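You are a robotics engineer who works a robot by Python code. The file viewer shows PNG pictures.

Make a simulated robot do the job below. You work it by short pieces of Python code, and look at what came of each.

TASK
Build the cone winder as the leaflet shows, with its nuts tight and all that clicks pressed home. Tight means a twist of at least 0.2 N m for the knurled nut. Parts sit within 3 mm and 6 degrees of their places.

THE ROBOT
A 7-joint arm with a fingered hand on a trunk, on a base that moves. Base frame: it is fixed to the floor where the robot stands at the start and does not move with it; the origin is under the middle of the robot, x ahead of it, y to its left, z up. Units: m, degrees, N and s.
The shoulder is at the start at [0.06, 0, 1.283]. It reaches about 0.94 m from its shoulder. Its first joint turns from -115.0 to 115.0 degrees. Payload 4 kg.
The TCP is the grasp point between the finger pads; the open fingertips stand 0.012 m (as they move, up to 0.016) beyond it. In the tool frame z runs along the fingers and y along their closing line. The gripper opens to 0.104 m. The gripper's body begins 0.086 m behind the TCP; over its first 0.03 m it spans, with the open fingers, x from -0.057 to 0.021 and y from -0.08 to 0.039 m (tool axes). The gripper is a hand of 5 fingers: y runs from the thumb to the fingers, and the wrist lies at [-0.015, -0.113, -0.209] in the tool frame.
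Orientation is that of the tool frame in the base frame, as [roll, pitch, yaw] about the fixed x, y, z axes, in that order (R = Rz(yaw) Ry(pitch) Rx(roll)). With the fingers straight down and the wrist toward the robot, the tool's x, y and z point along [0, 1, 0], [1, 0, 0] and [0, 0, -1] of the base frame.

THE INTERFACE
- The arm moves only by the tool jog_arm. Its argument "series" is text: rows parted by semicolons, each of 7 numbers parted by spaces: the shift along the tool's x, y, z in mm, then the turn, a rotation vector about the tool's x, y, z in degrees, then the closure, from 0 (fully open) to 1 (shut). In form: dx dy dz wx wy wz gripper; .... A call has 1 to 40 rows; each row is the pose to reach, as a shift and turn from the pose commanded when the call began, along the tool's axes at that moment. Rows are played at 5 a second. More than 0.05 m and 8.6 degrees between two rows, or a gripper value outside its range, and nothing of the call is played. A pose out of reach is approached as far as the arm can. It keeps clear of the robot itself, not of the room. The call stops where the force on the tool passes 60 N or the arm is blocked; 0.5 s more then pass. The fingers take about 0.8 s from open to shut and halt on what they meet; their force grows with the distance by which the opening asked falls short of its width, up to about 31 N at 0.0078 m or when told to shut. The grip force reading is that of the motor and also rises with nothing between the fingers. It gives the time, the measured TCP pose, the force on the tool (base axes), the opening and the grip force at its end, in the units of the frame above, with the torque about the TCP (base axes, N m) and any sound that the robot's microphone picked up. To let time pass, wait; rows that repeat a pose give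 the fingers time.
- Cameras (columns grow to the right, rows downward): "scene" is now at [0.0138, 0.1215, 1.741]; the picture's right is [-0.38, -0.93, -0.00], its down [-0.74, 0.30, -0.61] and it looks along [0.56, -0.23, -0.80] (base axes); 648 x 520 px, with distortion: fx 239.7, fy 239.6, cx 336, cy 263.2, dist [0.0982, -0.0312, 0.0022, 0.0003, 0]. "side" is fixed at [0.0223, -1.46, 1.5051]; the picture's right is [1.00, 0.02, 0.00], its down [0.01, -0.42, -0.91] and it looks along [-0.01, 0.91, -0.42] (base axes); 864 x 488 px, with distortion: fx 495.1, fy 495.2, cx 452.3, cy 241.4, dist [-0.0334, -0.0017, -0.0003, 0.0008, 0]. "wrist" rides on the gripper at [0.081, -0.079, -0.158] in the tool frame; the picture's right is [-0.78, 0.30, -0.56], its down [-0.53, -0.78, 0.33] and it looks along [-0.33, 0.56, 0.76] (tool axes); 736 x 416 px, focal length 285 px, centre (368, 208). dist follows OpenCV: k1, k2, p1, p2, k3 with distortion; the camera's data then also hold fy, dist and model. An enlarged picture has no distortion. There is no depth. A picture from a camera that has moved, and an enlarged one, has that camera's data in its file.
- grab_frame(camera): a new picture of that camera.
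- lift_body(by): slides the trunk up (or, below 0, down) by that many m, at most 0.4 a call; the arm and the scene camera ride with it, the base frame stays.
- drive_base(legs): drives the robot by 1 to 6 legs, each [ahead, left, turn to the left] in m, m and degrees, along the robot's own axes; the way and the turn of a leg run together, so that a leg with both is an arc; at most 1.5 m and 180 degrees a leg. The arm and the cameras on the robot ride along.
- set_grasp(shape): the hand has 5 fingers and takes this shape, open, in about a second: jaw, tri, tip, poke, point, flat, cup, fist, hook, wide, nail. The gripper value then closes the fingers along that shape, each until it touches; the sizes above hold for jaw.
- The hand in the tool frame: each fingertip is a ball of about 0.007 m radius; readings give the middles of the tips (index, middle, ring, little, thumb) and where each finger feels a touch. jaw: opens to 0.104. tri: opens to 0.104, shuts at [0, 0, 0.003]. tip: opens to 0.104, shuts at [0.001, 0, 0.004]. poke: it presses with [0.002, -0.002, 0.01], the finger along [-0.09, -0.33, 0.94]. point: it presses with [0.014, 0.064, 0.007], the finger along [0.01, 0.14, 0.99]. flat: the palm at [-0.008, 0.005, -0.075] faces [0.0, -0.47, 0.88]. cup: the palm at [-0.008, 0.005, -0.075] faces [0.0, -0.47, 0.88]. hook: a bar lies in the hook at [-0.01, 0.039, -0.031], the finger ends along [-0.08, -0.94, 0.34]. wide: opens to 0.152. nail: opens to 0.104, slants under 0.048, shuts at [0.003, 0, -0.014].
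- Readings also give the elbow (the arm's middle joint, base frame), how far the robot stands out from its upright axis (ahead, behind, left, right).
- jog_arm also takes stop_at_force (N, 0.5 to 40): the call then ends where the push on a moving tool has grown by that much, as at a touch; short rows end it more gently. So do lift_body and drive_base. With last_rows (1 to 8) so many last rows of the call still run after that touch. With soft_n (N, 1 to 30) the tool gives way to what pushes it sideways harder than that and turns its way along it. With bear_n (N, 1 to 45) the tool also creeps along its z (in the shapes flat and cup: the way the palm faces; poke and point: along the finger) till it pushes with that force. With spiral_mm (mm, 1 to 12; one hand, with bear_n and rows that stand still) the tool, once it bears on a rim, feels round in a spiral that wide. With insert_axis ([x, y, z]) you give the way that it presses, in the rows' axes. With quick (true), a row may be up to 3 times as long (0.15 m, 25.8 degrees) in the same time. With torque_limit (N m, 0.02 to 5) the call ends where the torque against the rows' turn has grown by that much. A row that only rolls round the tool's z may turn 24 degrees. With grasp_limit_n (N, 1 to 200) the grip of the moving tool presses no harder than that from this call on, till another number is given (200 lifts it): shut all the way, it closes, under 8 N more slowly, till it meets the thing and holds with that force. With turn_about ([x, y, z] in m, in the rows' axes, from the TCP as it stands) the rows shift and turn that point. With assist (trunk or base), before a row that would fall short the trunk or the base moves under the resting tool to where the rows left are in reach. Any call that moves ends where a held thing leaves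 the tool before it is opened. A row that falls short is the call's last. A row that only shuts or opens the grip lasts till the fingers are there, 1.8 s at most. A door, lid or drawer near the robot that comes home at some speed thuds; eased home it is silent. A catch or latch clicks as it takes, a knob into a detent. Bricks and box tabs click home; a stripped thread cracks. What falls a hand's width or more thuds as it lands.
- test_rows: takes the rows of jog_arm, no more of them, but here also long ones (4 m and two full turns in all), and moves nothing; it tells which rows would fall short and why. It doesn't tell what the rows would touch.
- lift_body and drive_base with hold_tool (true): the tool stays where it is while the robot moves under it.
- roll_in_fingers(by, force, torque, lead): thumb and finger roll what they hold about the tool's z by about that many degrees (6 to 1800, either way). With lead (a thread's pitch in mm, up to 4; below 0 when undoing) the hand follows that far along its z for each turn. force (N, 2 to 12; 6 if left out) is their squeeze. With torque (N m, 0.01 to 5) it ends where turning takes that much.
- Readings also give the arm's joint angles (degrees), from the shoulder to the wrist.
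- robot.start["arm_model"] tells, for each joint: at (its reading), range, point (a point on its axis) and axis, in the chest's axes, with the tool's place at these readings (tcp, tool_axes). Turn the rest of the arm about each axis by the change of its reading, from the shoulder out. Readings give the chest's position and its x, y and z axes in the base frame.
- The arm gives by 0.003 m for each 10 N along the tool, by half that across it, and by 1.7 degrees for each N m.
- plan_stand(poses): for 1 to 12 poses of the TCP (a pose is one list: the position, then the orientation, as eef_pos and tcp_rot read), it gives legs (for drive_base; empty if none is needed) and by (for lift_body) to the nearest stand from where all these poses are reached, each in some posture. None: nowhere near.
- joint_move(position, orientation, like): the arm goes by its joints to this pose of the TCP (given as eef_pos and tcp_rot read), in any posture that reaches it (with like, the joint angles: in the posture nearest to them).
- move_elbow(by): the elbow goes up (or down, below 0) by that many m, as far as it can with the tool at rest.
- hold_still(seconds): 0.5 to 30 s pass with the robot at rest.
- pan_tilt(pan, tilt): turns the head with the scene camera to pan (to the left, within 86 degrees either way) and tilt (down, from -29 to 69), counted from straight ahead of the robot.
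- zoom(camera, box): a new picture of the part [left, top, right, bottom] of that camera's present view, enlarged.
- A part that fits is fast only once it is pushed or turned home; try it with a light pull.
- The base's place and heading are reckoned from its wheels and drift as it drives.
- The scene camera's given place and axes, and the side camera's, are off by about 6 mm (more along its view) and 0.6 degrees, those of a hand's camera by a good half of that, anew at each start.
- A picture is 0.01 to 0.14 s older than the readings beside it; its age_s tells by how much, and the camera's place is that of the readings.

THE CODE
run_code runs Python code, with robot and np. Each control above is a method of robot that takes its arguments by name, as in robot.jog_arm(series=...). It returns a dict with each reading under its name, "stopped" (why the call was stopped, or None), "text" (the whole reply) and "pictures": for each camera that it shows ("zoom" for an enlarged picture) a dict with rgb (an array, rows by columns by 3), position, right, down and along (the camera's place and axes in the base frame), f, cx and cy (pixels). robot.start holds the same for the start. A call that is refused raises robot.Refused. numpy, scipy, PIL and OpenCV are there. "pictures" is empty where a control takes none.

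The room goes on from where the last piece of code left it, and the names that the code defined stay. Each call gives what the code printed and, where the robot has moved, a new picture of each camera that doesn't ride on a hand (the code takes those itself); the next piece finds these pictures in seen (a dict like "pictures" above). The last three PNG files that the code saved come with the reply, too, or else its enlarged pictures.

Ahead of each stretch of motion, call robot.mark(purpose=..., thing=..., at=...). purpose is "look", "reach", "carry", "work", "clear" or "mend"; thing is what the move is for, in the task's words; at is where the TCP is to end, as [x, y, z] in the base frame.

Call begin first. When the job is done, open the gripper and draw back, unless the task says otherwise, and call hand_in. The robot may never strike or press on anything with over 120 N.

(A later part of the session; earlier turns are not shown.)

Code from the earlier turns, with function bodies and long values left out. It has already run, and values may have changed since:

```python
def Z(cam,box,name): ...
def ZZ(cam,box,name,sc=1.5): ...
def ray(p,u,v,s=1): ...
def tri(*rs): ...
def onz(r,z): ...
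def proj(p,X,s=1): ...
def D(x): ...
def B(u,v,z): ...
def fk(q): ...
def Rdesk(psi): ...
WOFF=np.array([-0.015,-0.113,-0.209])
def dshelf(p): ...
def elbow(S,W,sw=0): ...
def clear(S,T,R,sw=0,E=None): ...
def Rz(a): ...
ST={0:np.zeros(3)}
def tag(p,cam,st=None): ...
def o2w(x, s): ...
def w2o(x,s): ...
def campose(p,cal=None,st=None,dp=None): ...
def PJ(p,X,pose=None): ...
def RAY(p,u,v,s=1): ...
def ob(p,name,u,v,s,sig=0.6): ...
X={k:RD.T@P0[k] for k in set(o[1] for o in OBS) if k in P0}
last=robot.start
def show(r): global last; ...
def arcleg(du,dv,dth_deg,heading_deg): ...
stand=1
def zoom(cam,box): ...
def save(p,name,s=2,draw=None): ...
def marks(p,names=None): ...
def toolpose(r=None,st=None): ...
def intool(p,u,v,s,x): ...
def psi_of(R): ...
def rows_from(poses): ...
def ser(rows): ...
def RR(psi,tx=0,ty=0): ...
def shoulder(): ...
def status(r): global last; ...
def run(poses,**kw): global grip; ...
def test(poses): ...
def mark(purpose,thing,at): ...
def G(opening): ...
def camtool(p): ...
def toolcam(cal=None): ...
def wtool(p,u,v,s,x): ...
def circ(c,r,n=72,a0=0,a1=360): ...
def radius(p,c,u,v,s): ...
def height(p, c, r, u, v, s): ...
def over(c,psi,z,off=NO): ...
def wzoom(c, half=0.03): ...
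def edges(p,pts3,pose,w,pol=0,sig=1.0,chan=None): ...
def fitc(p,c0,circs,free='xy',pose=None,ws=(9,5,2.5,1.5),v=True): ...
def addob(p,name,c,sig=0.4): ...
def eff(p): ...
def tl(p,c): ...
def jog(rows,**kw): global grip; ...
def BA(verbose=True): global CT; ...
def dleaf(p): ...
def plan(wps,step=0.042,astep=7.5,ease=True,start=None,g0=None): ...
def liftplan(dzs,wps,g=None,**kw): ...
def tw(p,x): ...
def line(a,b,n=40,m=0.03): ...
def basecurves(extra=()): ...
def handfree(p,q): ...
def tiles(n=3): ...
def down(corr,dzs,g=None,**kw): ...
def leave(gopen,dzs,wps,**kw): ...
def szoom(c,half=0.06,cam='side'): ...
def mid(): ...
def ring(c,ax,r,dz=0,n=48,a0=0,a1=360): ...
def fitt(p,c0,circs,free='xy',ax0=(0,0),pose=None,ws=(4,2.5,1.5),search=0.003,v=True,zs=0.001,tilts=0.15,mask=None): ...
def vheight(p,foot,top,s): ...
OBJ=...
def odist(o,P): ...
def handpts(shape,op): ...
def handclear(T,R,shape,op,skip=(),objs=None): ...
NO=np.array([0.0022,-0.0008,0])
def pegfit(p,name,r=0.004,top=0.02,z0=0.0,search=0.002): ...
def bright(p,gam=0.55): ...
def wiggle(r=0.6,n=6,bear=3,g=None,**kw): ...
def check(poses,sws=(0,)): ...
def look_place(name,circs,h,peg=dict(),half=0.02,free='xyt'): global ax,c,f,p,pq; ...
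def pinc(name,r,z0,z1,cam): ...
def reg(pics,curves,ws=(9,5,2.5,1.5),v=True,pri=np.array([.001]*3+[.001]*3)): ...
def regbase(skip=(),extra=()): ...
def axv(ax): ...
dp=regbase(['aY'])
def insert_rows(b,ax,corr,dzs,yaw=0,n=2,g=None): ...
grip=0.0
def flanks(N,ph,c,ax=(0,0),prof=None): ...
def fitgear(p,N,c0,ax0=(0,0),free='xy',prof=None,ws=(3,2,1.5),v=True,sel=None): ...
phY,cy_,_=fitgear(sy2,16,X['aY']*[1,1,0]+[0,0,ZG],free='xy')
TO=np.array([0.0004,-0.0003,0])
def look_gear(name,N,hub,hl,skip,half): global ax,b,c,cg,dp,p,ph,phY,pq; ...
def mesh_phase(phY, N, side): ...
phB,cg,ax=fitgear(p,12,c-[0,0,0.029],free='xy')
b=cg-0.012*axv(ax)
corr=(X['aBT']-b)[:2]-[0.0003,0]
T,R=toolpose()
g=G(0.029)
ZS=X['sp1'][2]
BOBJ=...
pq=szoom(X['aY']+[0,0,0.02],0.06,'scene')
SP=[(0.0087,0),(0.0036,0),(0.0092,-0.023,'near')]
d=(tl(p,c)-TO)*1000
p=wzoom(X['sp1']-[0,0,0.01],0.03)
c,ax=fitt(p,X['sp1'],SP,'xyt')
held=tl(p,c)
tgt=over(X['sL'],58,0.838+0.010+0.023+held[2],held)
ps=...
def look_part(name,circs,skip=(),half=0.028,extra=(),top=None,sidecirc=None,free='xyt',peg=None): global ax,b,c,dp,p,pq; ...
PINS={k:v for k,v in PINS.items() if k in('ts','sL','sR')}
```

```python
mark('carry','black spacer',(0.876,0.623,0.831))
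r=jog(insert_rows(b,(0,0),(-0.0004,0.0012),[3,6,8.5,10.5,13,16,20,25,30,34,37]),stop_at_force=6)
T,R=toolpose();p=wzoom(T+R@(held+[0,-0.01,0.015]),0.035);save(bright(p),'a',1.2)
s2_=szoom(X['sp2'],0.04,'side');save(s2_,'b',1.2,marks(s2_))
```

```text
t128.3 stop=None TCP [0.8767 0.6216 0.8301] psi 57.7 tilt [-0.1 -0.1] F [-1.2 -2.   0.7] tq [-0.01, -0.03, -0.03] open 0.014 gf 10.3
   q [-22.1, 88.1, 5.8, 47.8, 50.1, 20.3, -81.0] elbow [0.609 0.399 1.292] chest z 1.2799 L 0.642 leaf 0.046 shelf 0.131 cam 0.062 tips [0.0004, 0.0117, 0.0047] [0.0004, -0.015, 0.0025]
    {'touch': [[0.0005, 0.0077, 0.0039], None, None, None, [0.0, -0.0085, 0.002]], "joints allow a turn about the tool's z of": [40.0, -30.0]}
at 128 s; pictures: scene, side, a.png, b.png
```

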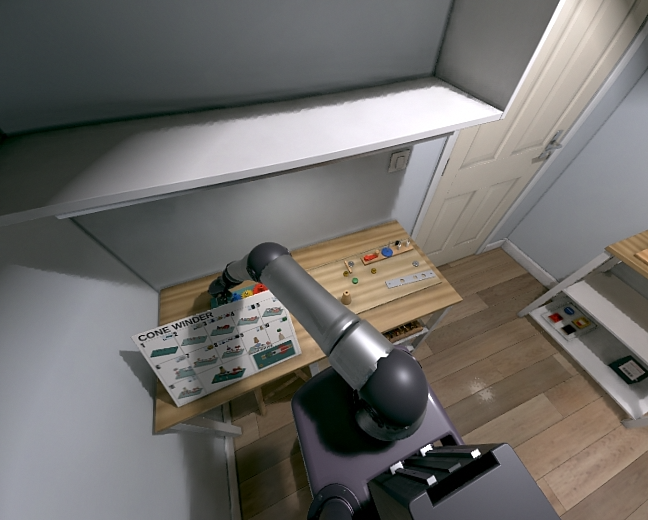

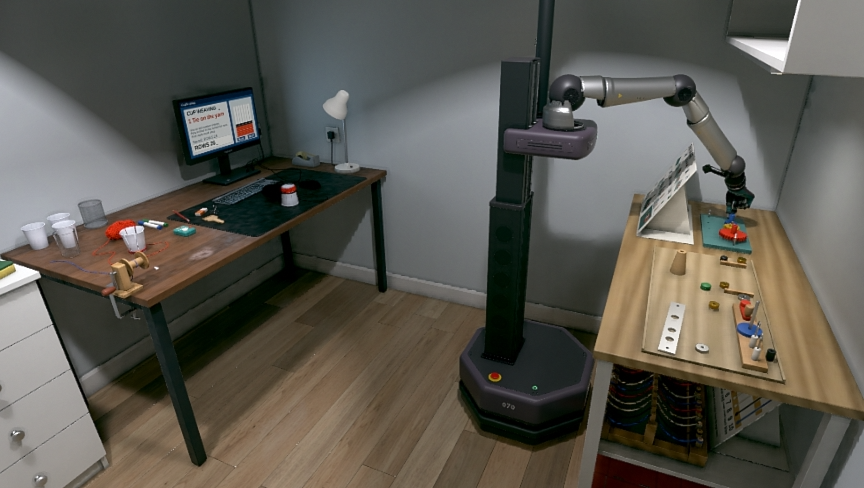

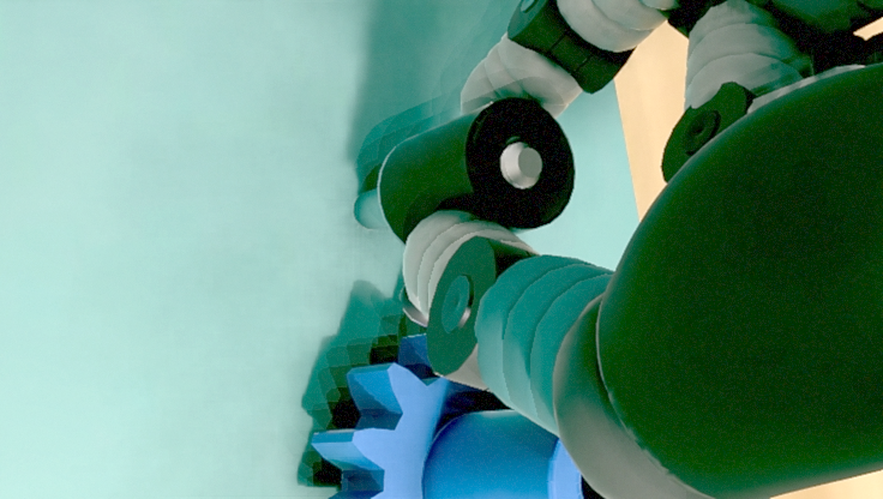

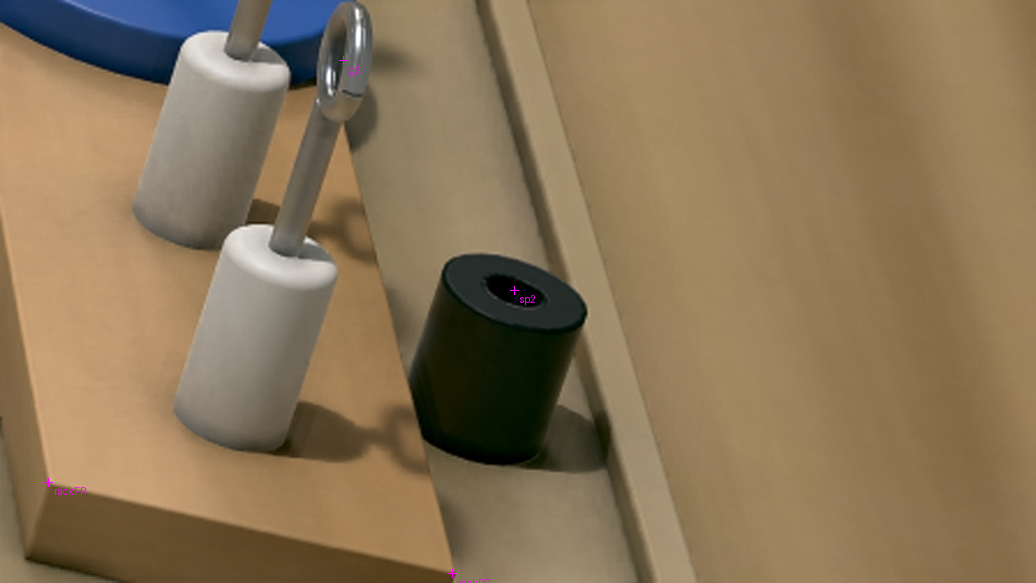

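```python
g=G(0.028);DV=-0.48
for psi in(78,83,88): print(psi,handclear(over(X['sp2'],psi,0.8065,TO)[:3],Rdesk(psi),'tip',0.028,['sp2']))
tg2=over(X['sp2'],84,0.915,TO);tgt=(tg2[0]+0.003,tg2[1]-DV,0.915,84)
ps=leave(g,[0.012,0.026],[(0.88,0.59,0.872,60,g),(0.89,0.44,0.895,72,g),tgt+(g,)]);check(ps,(0,20));test(ps)
print(min(handclear(t,R_,'tip',0.028,['sL']) for t,R_,_ in ps))
mark('reach','second black spacer',tg2);run(ps)
def drive(du,dv,**kw):
    global stand
    x,y,hd=last['robot x, y, heading'];hw=hd+22+np.degrees(ST[stand][2])   # heading in the desk frame
    d=Rz(-np.radians(hw))@np.array([du,dv,0])
    r=robot.drive_base(legs=[[float(d[0]),float(d[1]),0.0]],**kw)
    old=ST[stand].copy();stand=max(ST)+1;ST[stand]=old;status(r);print('base at',o2w([*r['robot x, y, heading'][:2],0],ST[stand]),r['robot x, y, heading']);return r
r=drive(-0.003,DV)
wf=robot.grab_frame(camera='wrist')['pictures']['wrist'];tag(wf,'wrist');save(wf,'a',2,marks(wf,['g1','g2','spindle','sp2','nut3','nut2','disc1','disc2','rackFL','rackFR','rackBR','brA','br1','br2','br3','brB','cone']))
```

```text
78 [(np.float64(0.6), 'rack', 'thumb'), (np.float64(11.2), 'rim', 'index'), (np.float64(16.6), 'g2b', 'thumb')]
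83 [(np.float64(2.3), 'rack', 'thumb'), (np.float64(12.7), 'rim', 'index'), (np.float64(19.1), 'g2b', 'thumb')]
88 [(np.float64(4.1), 'rack', 'thumb'), (np.float64(14.1), 'rim', 'thumb'), (np.float64(21.7), 'g2b', 'thumb')]
sw 0 rows 14 Lmax 0.648  forearm-leaflet 0.045  shelf 0.070  cam 0.049
sw 20 rows 14 Lmax 0.648  forearm-leaflet 0.047  shelf 0.076  cam 0.049
test: every row is in reach
fingertips at the last pose, as now bent (base frame): [[0.933, -0.092, 0.911], [0.935, -0.109, 0.974], [0.949, -0.119, 0.981], [0.959, -0.125, 0.986], [0.922, -0.117, 0.913]]
[(np.float64(4.3), 'hubB', 'thumb'), (np.float64(6.0), 'gB', 'thumb'), (np.float64(32.6), 'gY', 'thumb')]
t133.1 stop=None TCP [0.8995 0.25   0.914 ] psi 84.2 tilt [-0.3 -0.1] F [-0.6 -0.1  0.4] tq [0.02, 0.0, -0.01] open 0.0284 gf 0.1
   q [14.2, 82.2, 4.9, 44.1, 36.2, 64.0, -116.8] elbow [0.623 0.183 1.331] chest z 1.2839 L 0.648 leaf 0.240 shelf 0.085 cam 0.248 tips [-0.0005, 0.0209, 0.0041] [0.0004, -0.0226, 0.0029]
    {"joints allow a turn about the tool's z of": [210.0, -30.0]}
t136.1 stop=None TCP [ 0.897  -0.2272  0.9149] psi 84.2 tilt [-0.3 -0.2] F [-0.6  0.1  0.4] tq [-0.03, 0.01, 0.0] open 0.0284 gf 0.0
   q [14.2, 82.1, 4.9, 44.4, 36.2, 63.9, -116.9] elbow [ 0.617 -0.292  1.33 ] chest z 1.2846 L 0.649 leaf 0.661 shelf 0.089 cam 0.710 tips [-0.0005, 0.0209, 0.0041] [0.0004, -0.0226, 0.0029]
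base at [ 0.2258 -0.2105  0.    ] [0.132, -0.2834, -21.1]
at 136 s; pictures: scene, side, a.png
```

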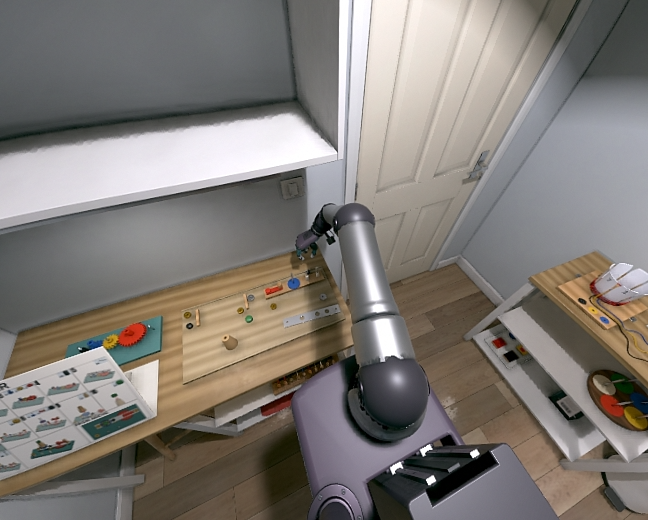

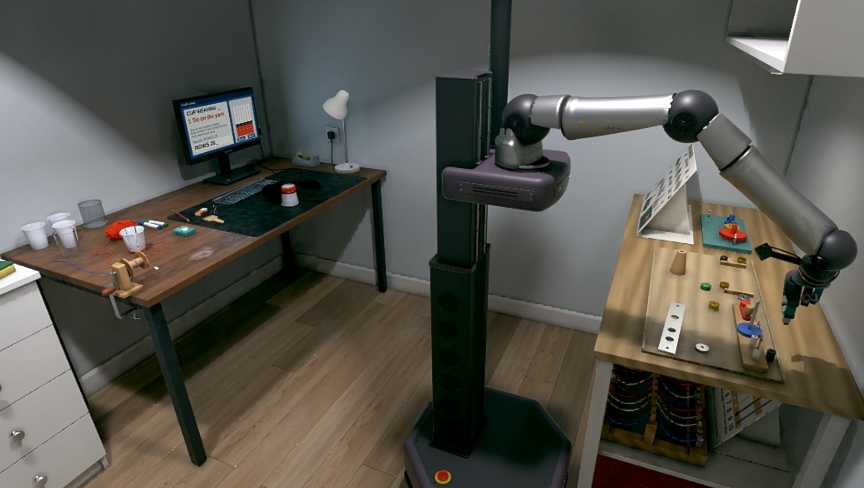

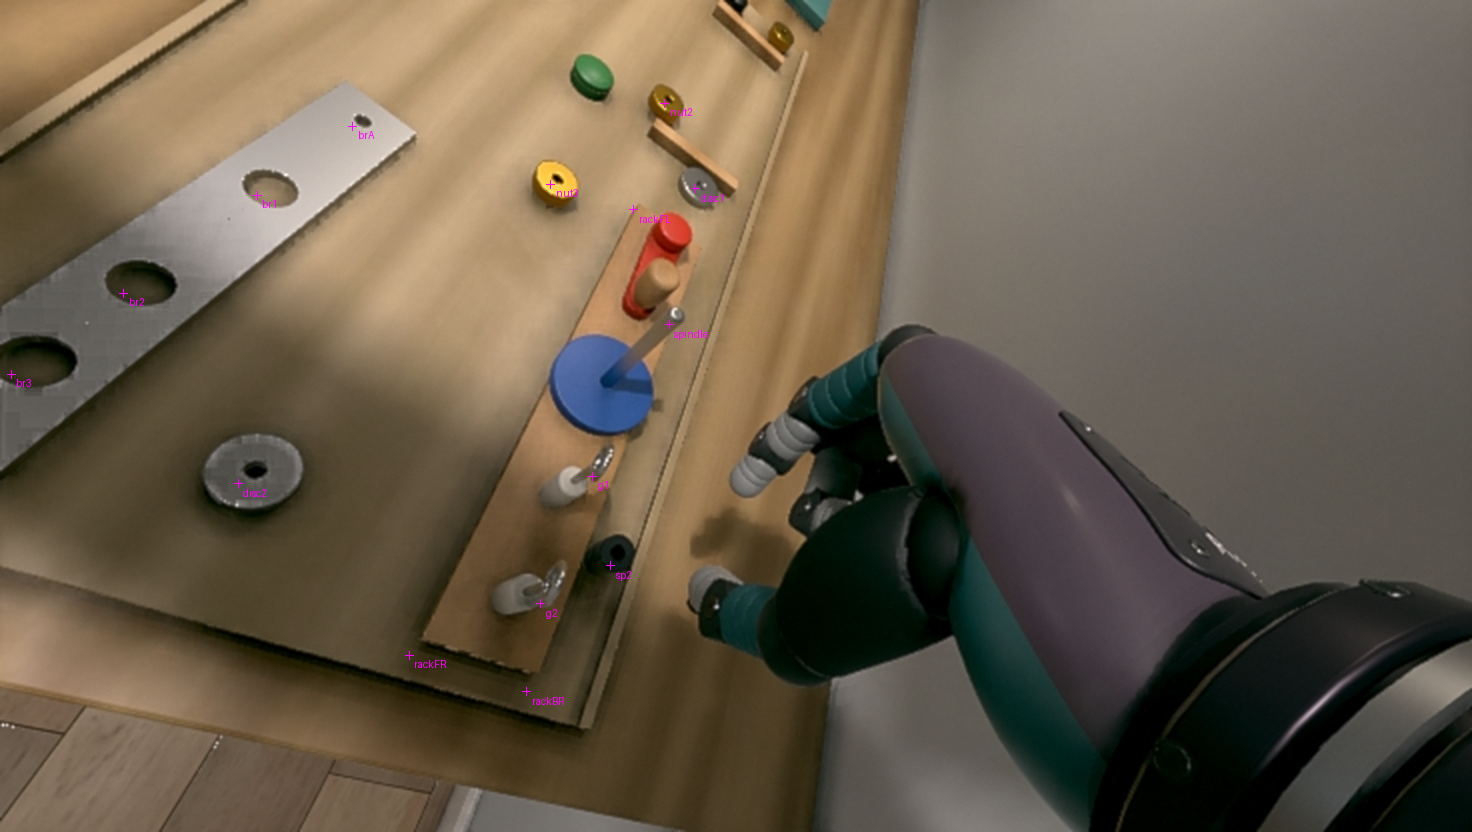

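```python
for k,uv in {'brA':(362,121),'br1':(270,188),'br2':(141,283),'disc2':(255,469),'nut3':(557,179),'nut2':(668,98),'disc1':(700,185),'spindle':(677,315),'sp2':(617,551),'g1':(603,461),'g2':(556,581),'rackFR':(423,637),'rackBR':(540,672)}.items(): ob(wf,k,*uv,2,0.5)
BA()
T,R=toolpose();print(T,psi_of(R),X['sp2'],X['g1'],X['g2'])
tgt=over(X['sp2'],86,0.832,TO)
ps=plan([(tgt[0],tgt[1],0.885,86,grip),tgt+(grip,)],step=0.03);check(ps)
print(min(handclear(t,R_,'tip',0.028,['sp2']) for t,R_,_ in ps))
run(ps)
p=wzoom(X['sp2']-[0,0,0.01],0.03);SP=[(0.009,0),(0.0036,0),(0.0092,-0.023,'near')];c,ax=fitt(p,X['sp2'],SP[:2],'xy');print(tl(p,c),mid());save(bright(p),'a',1.2,p['draw'])
s2_=szoom(X['sp2']+[0,0,0.02],0.05,'side');save(s2_,'b',1.2)
```

```text
rms 0.52 bad []
wrist [-3.03 -3.62 -0.15] [-0.522 -0.135 -0.393] stand [ 0.0012 -0.0087 -0.011 ] dp mm 0.84 deg 0.071
[ 0.8952 -0.2352  0.9149] 83.96878171737225 [ 0.8962 -0.2286  0.8104] [ 0.8589 -0.2122  0.8627] [ 0.8586 -0.2621  0.8628]
sw 0 rows 5 Lmax 0.678  forearm-leaflet 0.663  shelf 0.095  cam 0.713
[(np.float64(22.4), 'g2b', 'thumb'), (np.float64(23.2), 'rack', 'thumb'), (np.float64(24.1), 'g1b', 'index')]
t137.6 stop=None TCP [ 0.8967 -0.2298  0.8327] psi 85.9 tilt [-0.2 -0.1] F [-0.2  0.5 -0.6] tq [0.0, 0.02, -0.06] open 0.0284 gf 0.0
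   q [13.1, 96.1, 5.5, 29.8, 34.6, 65.4, -117.5] elbow [ 0.619 -0.297  1.247] chest z 1.2836 L 0.677 leaf 0.669 shelf 0.154 cam 0.716 tips [-0.0005, 0.0209, 0.0041] [0.0004, -0.0226, 0.0029]
    {"joints allow a turn about the tool's z of": [200.0, -10.0]}
fit [ 0.8946 -0.2299  0.8104] tilt [0. 0.] r [0.009  0.0036] n 89 inl 57 moved [-1.57 -1.32  0.  ]
[0.0017 0.001  0.0221] [-0.     -0.0009  0.0035]
at 138 s; pictures: scene, side, a.png, b.png
```

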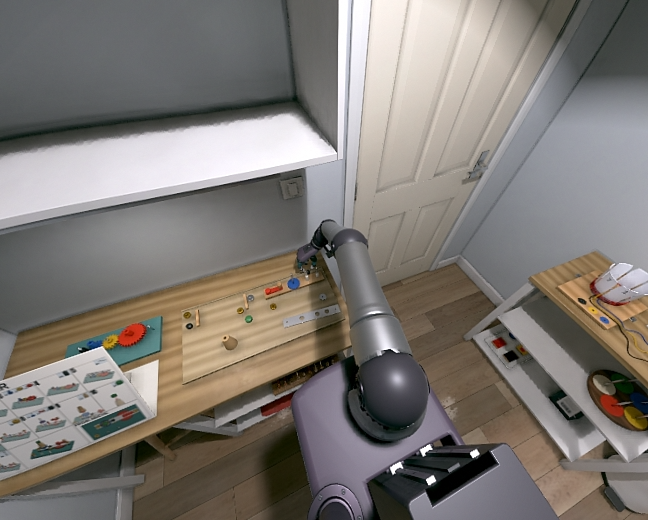

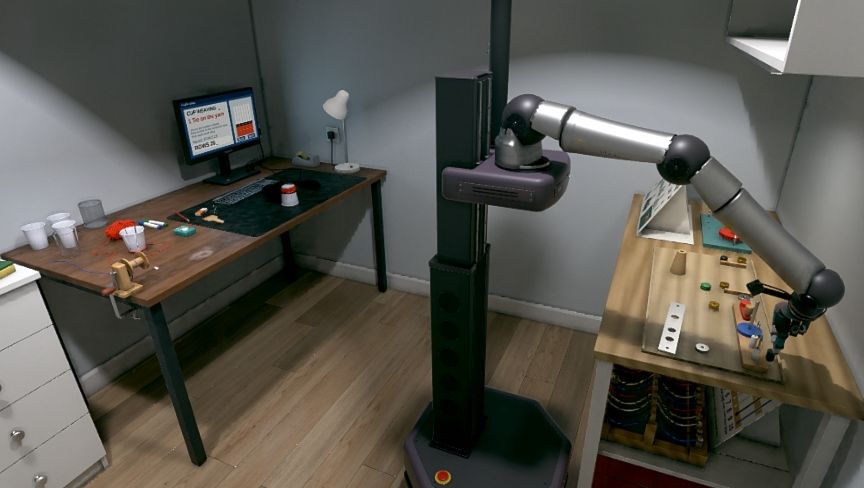

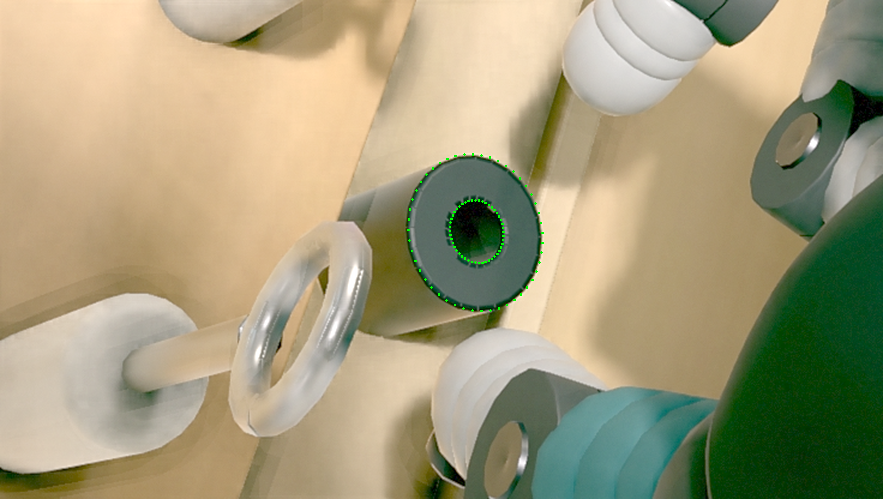

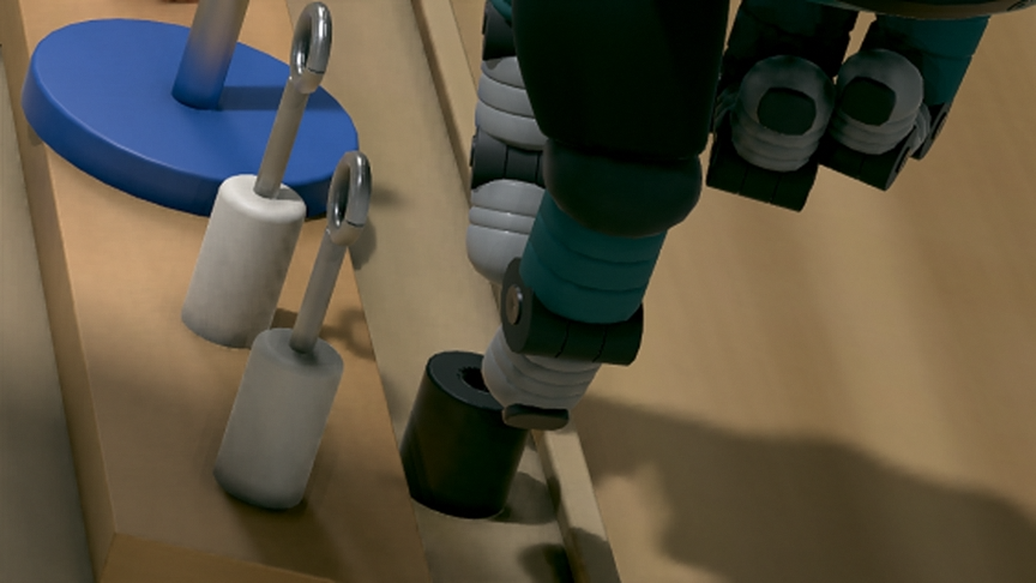

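```python
d=(tl(p,c)-np.array([0.0006,-0.0008,0]))*1000
jog([[d[0],d[1],z,0,0,0,grip] for z in (5,10,15,20,25)],stop_at_force=6)
jog([[0,0,0,0,0,0,1]],grasp_limit_n=10)
p=wzoom(X['sp2']-[0,0,0.01],0.03);c,ax=fitt(p,X['sp2'],SP[:2],'xy');held=tl(p,c);print(held,eff(p)[0]);save(bright(p),'a',1,p['draw'])
```

```text
t139.0 stop=None TCP [ 0.8946 -0.2282  0.8064] psi 85.9 tilt [-0.2 -0.1] F [-0.2 -0.1  0. ] tq [0.01, 0.04, -0.02] open 0.0284 gf 0.1
   q [12.7, 100.9, 5.6, 24.0, 34.3, 66.1, -116.9] elbow [ 0.619 -0.294  1.217] chest z 1.2836 L 0.685 leaf 0.671 shelf 0.179 cam 0.716 tips [-0.0005, 0.0209, 0.0041] [0.0004, -0.0226, 0.0029]
    {"joints allow a turn about the tool's z of": [190.0, 0.0]}
t140.7 stop=None TCP [ 0.8945 -0.2283  0.8065] psi 85.9 tilt [-0.2 -0.1] F [0.4 0.5 0.1] tq [-0.01, 0.02, 0.0] open 0.011 gf 10.1
   q [12.7, 100.9, 5.7, 24.1, 34.4, 66.1, -117.0] elbow [ 0.619 -0.294  1.217] chest z 1.2836 L 0.685 leaf 0.671 shelf 0.179 cam 0.716 tips [0.0007, 0.0112, 0.0036] [0.0004, -0.0165, 0.0031]
    {'mean force': [-0.17, -0.08, 0.12], 'touch': [[0.0009, 0.0065, 0.0039], None, None, None, [0.0, -0.0102, 0.0032]], "joints allow a turn about the tool's z of": [190.0, 0.0]}
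fit [ 0.896  -0.2291  0.8104] tilt [0. 0.] r [0.009  0.0036] n 80 inl 64 moved [-0.17 -0.52  0.  ]
[ 0.0009 -0.0018 -0.0034] [ 0.897  -0.2273  0.807 ]
at 141 s; pictures: scene, side, a.png
```

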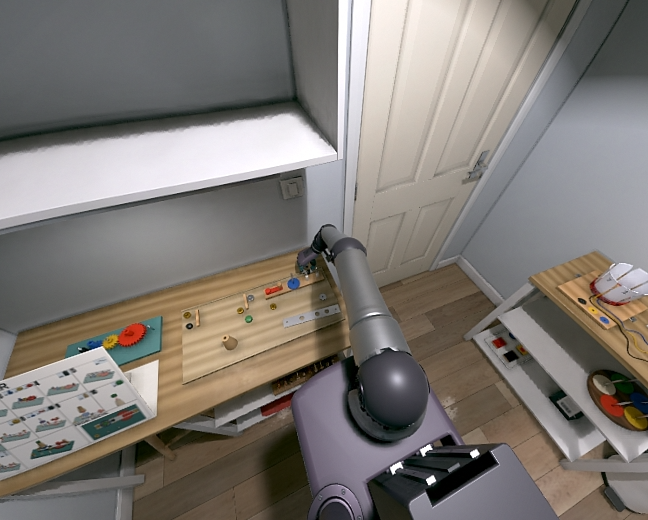

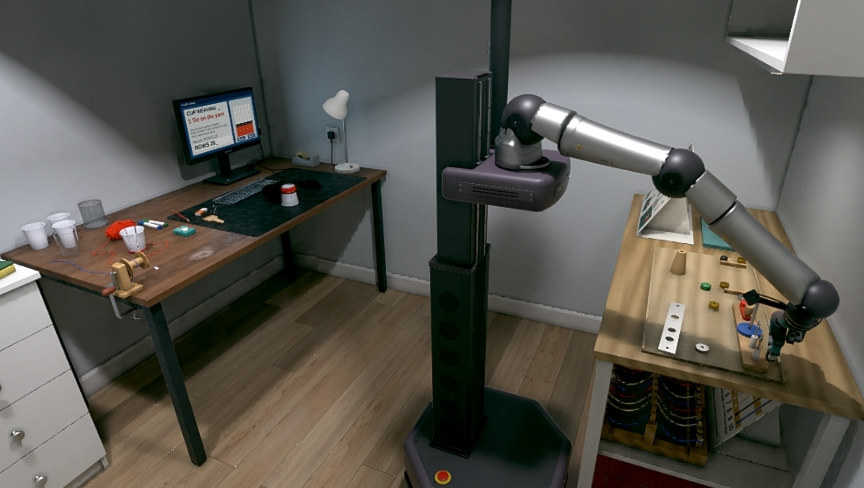

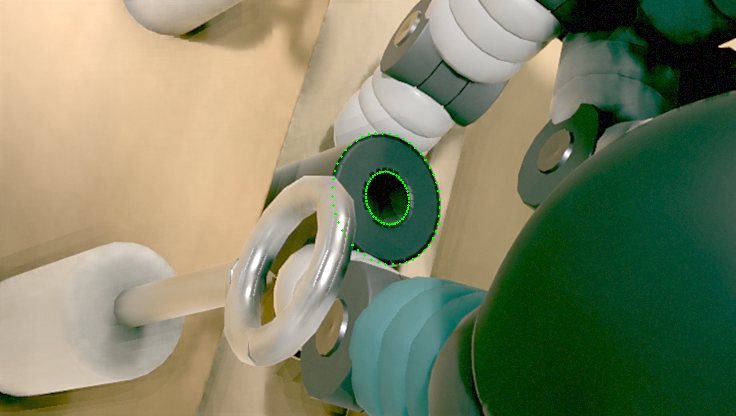

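```python
R0t=np.array([[0,-0.7993,0.6009],[1,0,0],[0,0.6009,0.7993]])
def Ry(a): return np.array([[np.cos(a),0,np.sin(a)],[0,1,0],[-np.sin(a),0,np.cos(a)]])
def ik(S,T,R,sw,br=1,head=0):
    W=np.array(T)+R@WOFF;E=elbow(S,W,sw)
    if E is None: return None
    H=Rz(-np.radians(head));a=H@(E-S)/0.35;f=H@(W-E)/0.35
    q1=-np.arctan2(a[1],a[0]);q2=np.arccos(a[2]);M=Rz(-q1)@Ry(q2);l=M.T@f
    q3=np.arctan2(l[1],l[0]);q4=np.arccos(np.clip(l[2],-1,1));M=M@Rz(q3)@Ry(q4);N=M.T@H@R@R0t.T
    q6=br*np.arccos(np.clip(N[2,2],-1,1));q5=np.arctan2(br*N[1,2],br*N[0,2]);q7=np.arctan2(br*N[2,1],-br*N[2,0])
    return np.degrees([q1,q2,q3,q4,q5,q6,q7])
T,R=toolpose();print(np.round(ik(shoulder(),T,R,5),1),last['joint angles'])
BC=(X['brA']+X['brB'])/2;print(BC)
for vs in(-0.05,0.03,0.1,0.2,0.26):
    S=np.array([0.286,vs,1.282]);print('stand',vs,'sR reach',np.round([clear(S,np.array(over(X['sR'],psi,0.83)[:3]),Rdesk(psi))[0] for psi in(50,62,75)],3))
    for sw in(-50,-30,0,30,50):
        q=ik(S,np.r_[BC[:2],0.782],Rdesk(173.8),sw)
        print('   ',sw,None if q is None else np.round(q))
```

```text
[  12.8  101.2    4.7   23.8   35.4   66.2 -117.2] [12.7, 100.9, 5.7, 24.1, 34.4, 66.1, -117.0]
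[ 0.6855 -0.1745  0.7926]
stand -0.05 sR reach [0.686 0.698 0.715]
    -50 [-10.  97. -43.  61.  47.  76. 152.]
    -30 [ -1.  92. -26.  61.  27.  70. 160.]
    0 [ 13.  88.  -0.  61.  -5.  67. 176.]
    30 [  28.   92.   26.   61.  -36.   73. -169.]
    50 [  36.   97.   43.   61.  -55.   80. -161.]
stand 0.03 sR reach [0.647 0.661 0.679]
    -50 [  1.  99. -43.  54.  42.  78. 149.]
    -30 [  8.  94. -26.  54.  22.  73. 157.]
    0 [ 21.  91.  -0.  54. -10.  71. 171.]
    30 [  35.   94.   26.   54.  -40.   77. -176.]
    50 [  42.   99.   43.   54.  -59.   84. -171.]
stand 0.1 sR reach [0.62  0.635 0.655]
    -50 [ 11. 102. -44.  44.  37.  81. 147.]
    -30 [ 17.  97. -27.  44.  17.  77. 154.]
    0 [ 28.  95.  -0.  44. -13.  77. 165.]
    30 [ 39.  97.  27.  44. -43.  82. 175.]
    50 [ 45. 102.  44.  44. -62.  88. 180.]
stand 0.2 sR reach [0.593 0.61  0.632]
    -50 [ 32. 112. -48.  10.  32.  94. 150.]
    -30 [ 33. 110. -29.  10.  12.  93. 152.]
    0 [ 36. 110.  -0.  10. -17.  94. 154.]
    30 [ 38. 110.  29.  10. -47.  95. 156.]
    50 [ 40. 112.  48.  10. -67.  96. 157.]
stand 0.26 sR reach [0.584 0.603 0.625]
    -50 None
    -30 None
    0 None
    30 None
    50 None
at 141 s; pictures: none, as the robot has not moved
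```

```python
del OBJ['sp2'];T,R=toolpose()
ps=liftplan([0.008,0.02],[(T[0]+0.002,T[1],0.87,85,1),(T[0]+0.002,T[1]+0.02,0.915,82,1),(0.885,-0.11,0.925,72,1),(0.876,0.01,0.895,62,1)]);check(ps,(0,20))
print(min(handclear(t,R_,'tip',0.018) for t,R_,_ in ps))
print(min(min(odist(o,np.array([t+[0,0,-0.02]]))[0] for k,o in OBJ.items() if k not in('rack','rim')) for t,R_,_ in ps)-0.009)
mark('carry','second black spacer',over(X['sR'],62,0.868,held));run(ps)
r=drive(0.0,0.35)
wf=robot.grab_frame(camera='wrist')['pictures']['wrist'];tag(wf,'wrist');save(wf,'a',2,marks(wf,['nut1','sR','sRT','sLT','h1','h2','ts','tsT','cFL','cBL','baseFR','baseBR','aYT']))
```

```text
sw 0 rows 11 Lmax 0.682  forearm-leaflet 0.424  shelf 0.059  cam 0.426
sw 20 rows 11 Lmax 0.682  forearm-leaflet 0.424  shelf 0.065  cam 0.426
[(np.float64(6.8), 'rack', 'thumb'), (np.float64(19.6), 'g2b', 'thumb'), (np.float64(20.6), 'rim', 'index')]
0.02322141190852152
t143.5 stop=None TCP [0.8762 0.0119 0.8939] psi 62.0 tilt [0.5 0.2] F [0.5 0.9 0.8] tq [0.01, -0.06, 0.02] open 0.0103 gf 9.7
   q [-6.6, 76.0, 10.6, 63.9, 48.1, 25.9, -96.2] elbow [ 0.619 -0.179  1.368] chest z 1.2837 L 0.595 leaf 0.422 shelf 0.074 cam 0.424 tips [0.0007, 0.0112, 0.0036] [0.0004, -0.0155, 0.0025]
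    {'touch': [[0.0006, 0.0069, 0.0045], None, None, None, [0.0007, -0.0096, 0.0032]], "joints allow a turn about the tool's z of": [150.0, -50.0]}
t146.0 stop=None TCP [0.8785 0.3602 0.8936] psi 62.0 tilt [0.4 0.2] F [ 0.8  1.3 -1.5] tq [0.04, 0.01, 0.03] open 0.0103 gf 9.9
   q [-6.4, 76.0, 10.8, 64.1, 48.1, 25.9, -96.4] elbow [0.622 0.172 1.369] chest z 1.2839 L 0.594 leaf 0.142 shelf 0.072 cam 0.090 tips [0.0007, 0.0112, 0.0036] [0.0004, -0.0155, 0.0025]
    {'touch': [[0.0008, 0.0077, 0.0042], None, None, None, [0.0001, -0.0097, 0.0024]]}
base at [0.2226 0.1341 0.    ] [0.258, 0.0429, -21.6]
at 146 s; pictures: scene, side, a.png
```

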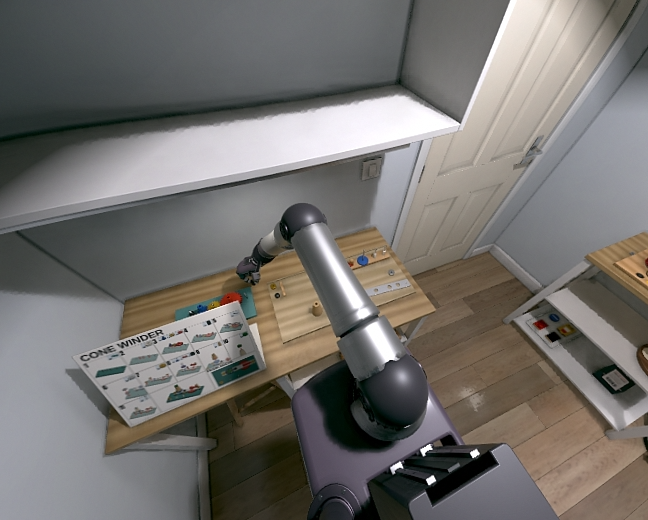

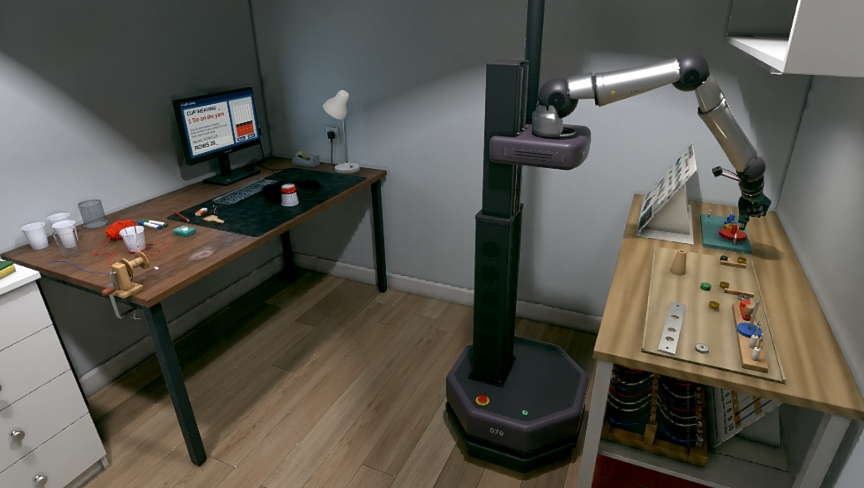

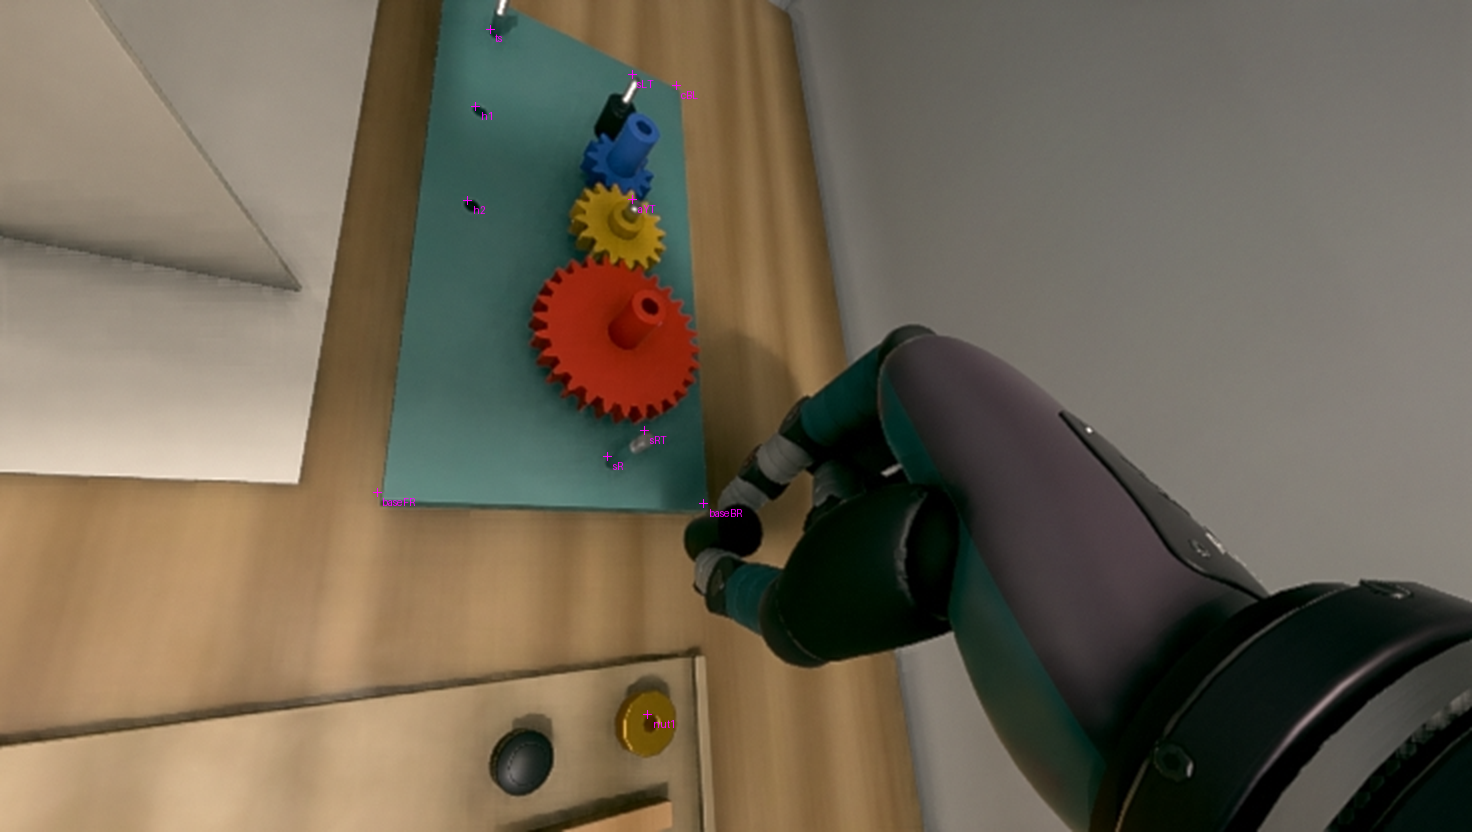

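```python
def fitstand(items):
    """items: (pic,name,(u,v),scale)"""
    s0=ST[stand].copy()
    def res(x):
        st=dict(ST);st[stand]=s0+x
        return np.concatenate([PJ(p_,X[k],campose(p_,st=st))-(np.array(uv)+.5)/s for p_,k,uv,s in items])
    s=least_squares(res,np.zeros(3),x_scale=1e-3,loss='soft_l1');ST[stand]=s0+s.x
    print('stand',stand,'moved',s.x,'res',np.round(s.fun,1),'base at',o2w([*last['robot x, y, heading'][:2],0],ST[stand]))
fitstand([(wf,k,uv,2) for k,uv in {'h1':(480,112),'h2':(472,206),'cBL':(680,91),'baseFR':(383,501),'baseBR':(707,510),'nut1':(651,723),'sRT':(647,439),'aYT':(635,208)}.items()])
tgt=over(X['sR'],62,0.838+0.010+0.023+held[2],held)
ps=plan([(tgt[0],tgt[1]-0.015,0.878,62,1),tgt+(1,)],step=0.03);run(ps)
PINS['sL']=(0.003,0.026,0.041)
look_part('sR',SP,peg=dict(r=0.003,top=0.022))
```

```text
stand 3 moved [-0.0014  0.0033  0.0024] res [-0.1  0.4 -0.1  0.6 -0.2  0.  -0.7 -0.1 -0.   0.1 -0.1 -0.1  0.9 -0.2  0.7 -0.8] base at [0.2215 0.136  0.    ]
t147.3 stop=None TCP [0.8767 0.4119 0.8685] psi 62.1 tilt [0.  0.2] F [ 0.4 -0.   0.6] tq [0.0, -0.02, -0.04] open 0.0103 gf 9.7
   q [-11.4, 81.0, 10.9, 58.3, 47.9, 23.8, -92.9] elbow [0.626 0.2   1.34 ] chest z 1.2835 L 0.613 leaf 0.116 shelf 0.088 cam 0.053 tips [0.0007, 0.0112, 0.0036] [0.0004, -0.0155, 0.0025]
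    {'touch': [[0.0008, 0.0067, 0.004], None, None, None, [-0.0004, -0.009, 0.0032]], "joints allow a turn about the tool's z of": [130.0, -40.0]}
reg dp [-0.98  0.1  -1.28] [ 0.03  -0.005 -0.239] n 279 inl 272 med 0.24
fit [0.8744 0.4106 0.8712] tilt [-0.3 -0.9] r [0.009  0.0036 0.0092] n 76 inl 71 moved [-0.04  0.33  0.  ]
held [ 0.0011 -0.0015 -0.0034]
bottom err mm [ 1.0818 -0.2983 10.145 ]
fit [0.8736 0.4107 0.7948] tilt [0. 0.] r [0.003 0.003 0.003] n 54 inl 50 moved [-0.18 -0.04  0.  ]
peg seen off [-0.177  -0.0443  0.    ]
at 147 s; pictures: scene, side, a.png, b.png
```

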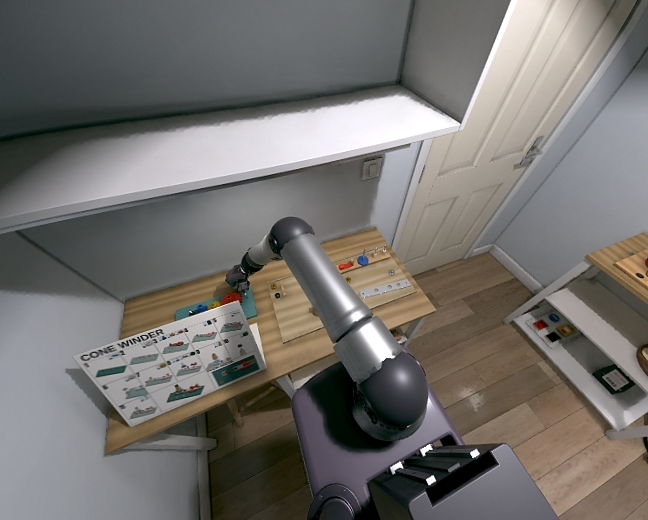

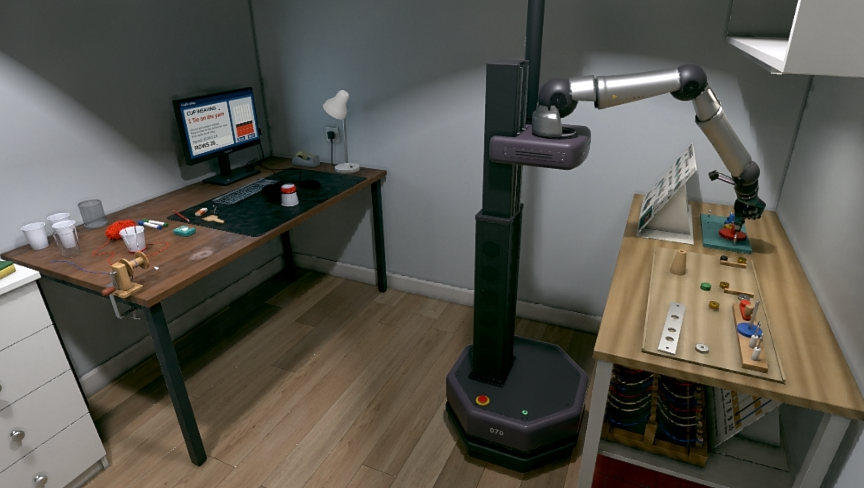

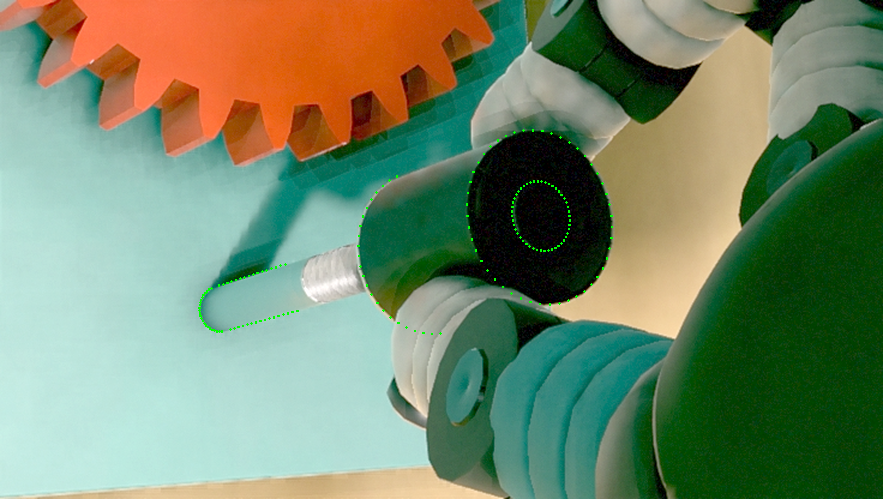

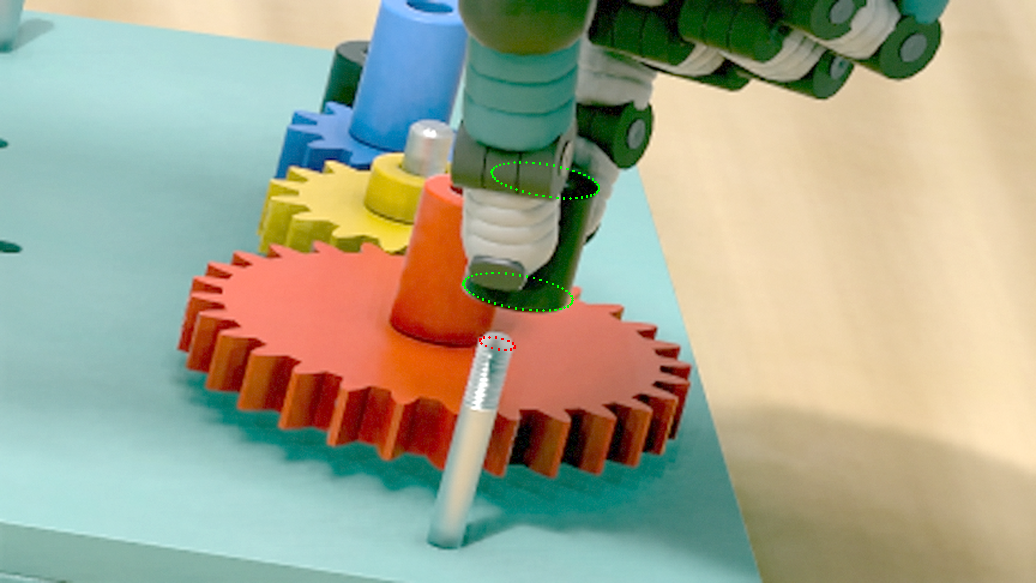

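```python
r=jog(insert_rows(b,(0,0),(-0.0012,0.0003),[3,6,8.5,10.5,13,16,20,25,30,35,39]),stop_at_force=6)
T,R=toolpose();p=wzoom(T+R@(held+[0,0,0.015]),0.035);save(bright(p),'a',1)
sbr=szoom(BC,0.10,'scene');save(sbr,'b',1.5,marks(sbr,['brA','br1','br2','br3','brB','disc2']))
g=G(0.03);tb=over(BC,-186.2,0.84,NO)
ps=leave(g,[0.012,0.026],[(0.872,0.37,0.875,58,g),(0.84,0.20,0.915,20,g),(0.76,0.0,0.925,-70,g),(0.695,-0.15,0.89,-165,g),tb+(g,)],astep=8.3,step=0.046);check(ps)
print(min(handclear(t,R_,'tip',0.03,['sR']) for t,R_,_ in ps))
test(ps)
S=shoulder()
for t,R_,_ in ps[::3]: print(np.round(t,3),round(psi_of(R_)),np.round(ik(S,t,R_,0,1)),np.round(ik(S,t,R_,0,-1)))
```

```text
t150.0 stop=None TCP [0.8757 0.4121 0.8292] psi 62.1 tilt [0.  0.2] F [-0.2  0.2 -0.1] tq [-0.02, 0.01, 0.02] open 0.0103 gf 10.2
   q [-11.1, 86.7, 12.2, 53.7, 47.3, 23.0, -94.3] elbow [0.626 0.204 1.304] chest z 1.2835 L 0.626 leaf 0.107 shelf 0.110 cam 0.068 tips [0.0007, 0.0112, 0.0036] [0.0004, -0.0155, 0.0025]
    {'touch': [[0.0014, 0.0072, 0.0038], None, None, None, [-0.0005, -0.0098, 0.0032]], "joints allow a turn about the tool's z of": [130.0, -40.0]}
sw 0 rows 35 Lmax 0.643  forearm-leaflet 0.102  shelf 0.069  cam 0.056
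[(np.float64(4.4), 'gR', 'index'), (np.float64(14.8), 'hubR', 'index'), (np.float64(66.8), 'gY', 'index')]
test: every row is in reach
fingertips at the last pose, as now bent (base frame): [[0.564, -0.409, 0.836], [0.58, -0.407, 0.899], [0.59, -0.393, 0.905], [0.597, -0.383, 0.911], [0.588, -0.42, 0.837]]
[0.876 0.412 0.829] 62 [ -17.   87.    0.   53.   65.   28. -101.] [ -17.   87.    0.   53. -115.  -28.   79.]
[0.874 0.39  0.867] 60 [ -15.   79.    0.   61.   68.   28. -104.] [ -15.   79.    0.   61. -112.  -28.   76.]
[0.855 0.268 0.904] 38 [  -6.   67.    0.   84.   99.   19. -127.] [ -6.  67.   0.  84. -81. -19.  53.]
[0.834 0.18  0.916] 14 [  -0.   62.    0.   96.  149.   16. -161.] [ -0.  62.   0.  96. -31. -16.  19.]
[0.812 0.116 0.921] -11 [   2.   59.   -0.  102. -162.   19.  171.] [  2.  59.  -0. 102.  18. -19.  -9.]
[0.789 0.064 0.924] -36 [   3.   58.    0.  104. -126.   24.  156.] [  3.  58.   0. 104.  54. -24. -24.]
[0.767 0.017 0.925] -61 [  4.  59.   0. 102. -95.  30. 147.] [  4.  59.   0. 102.  85. -30. -33.]
[ 0.748 -0.028  0.924] -86 [  7.  61.  -0.  96. -71.  39. 142.] [  7.  61.  -0.  96. 109. -39. -38.]
[ 0.73  -0.071  0.919] -111 [ 12.  64.  -0.  88. -52.  49. 142.] [ 12.  64.  -0.  88. 128. -49. -38.]
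[ 0.713 -0.11   0.909] -135 [ 18.  69.   0.  77. -38.  59. 145.] [ 18.  69.   0.  77. 142. -59. -35.]
[ 0.698 -0.144  0.894] -160 [ 24.  75.  -0.  65. -26.  70. 152.] [ 24.  75.  -0.  65. 154. -70. -28.]
[ 0.686 -0.17   0.849] 177 [ 30.  86.  -0.  49. -16.  79. 161.] [ 30.  86.  -0.  49. 164. -79. -19.]
at 150 s; pictures: scene, side, a.png, b.png
```

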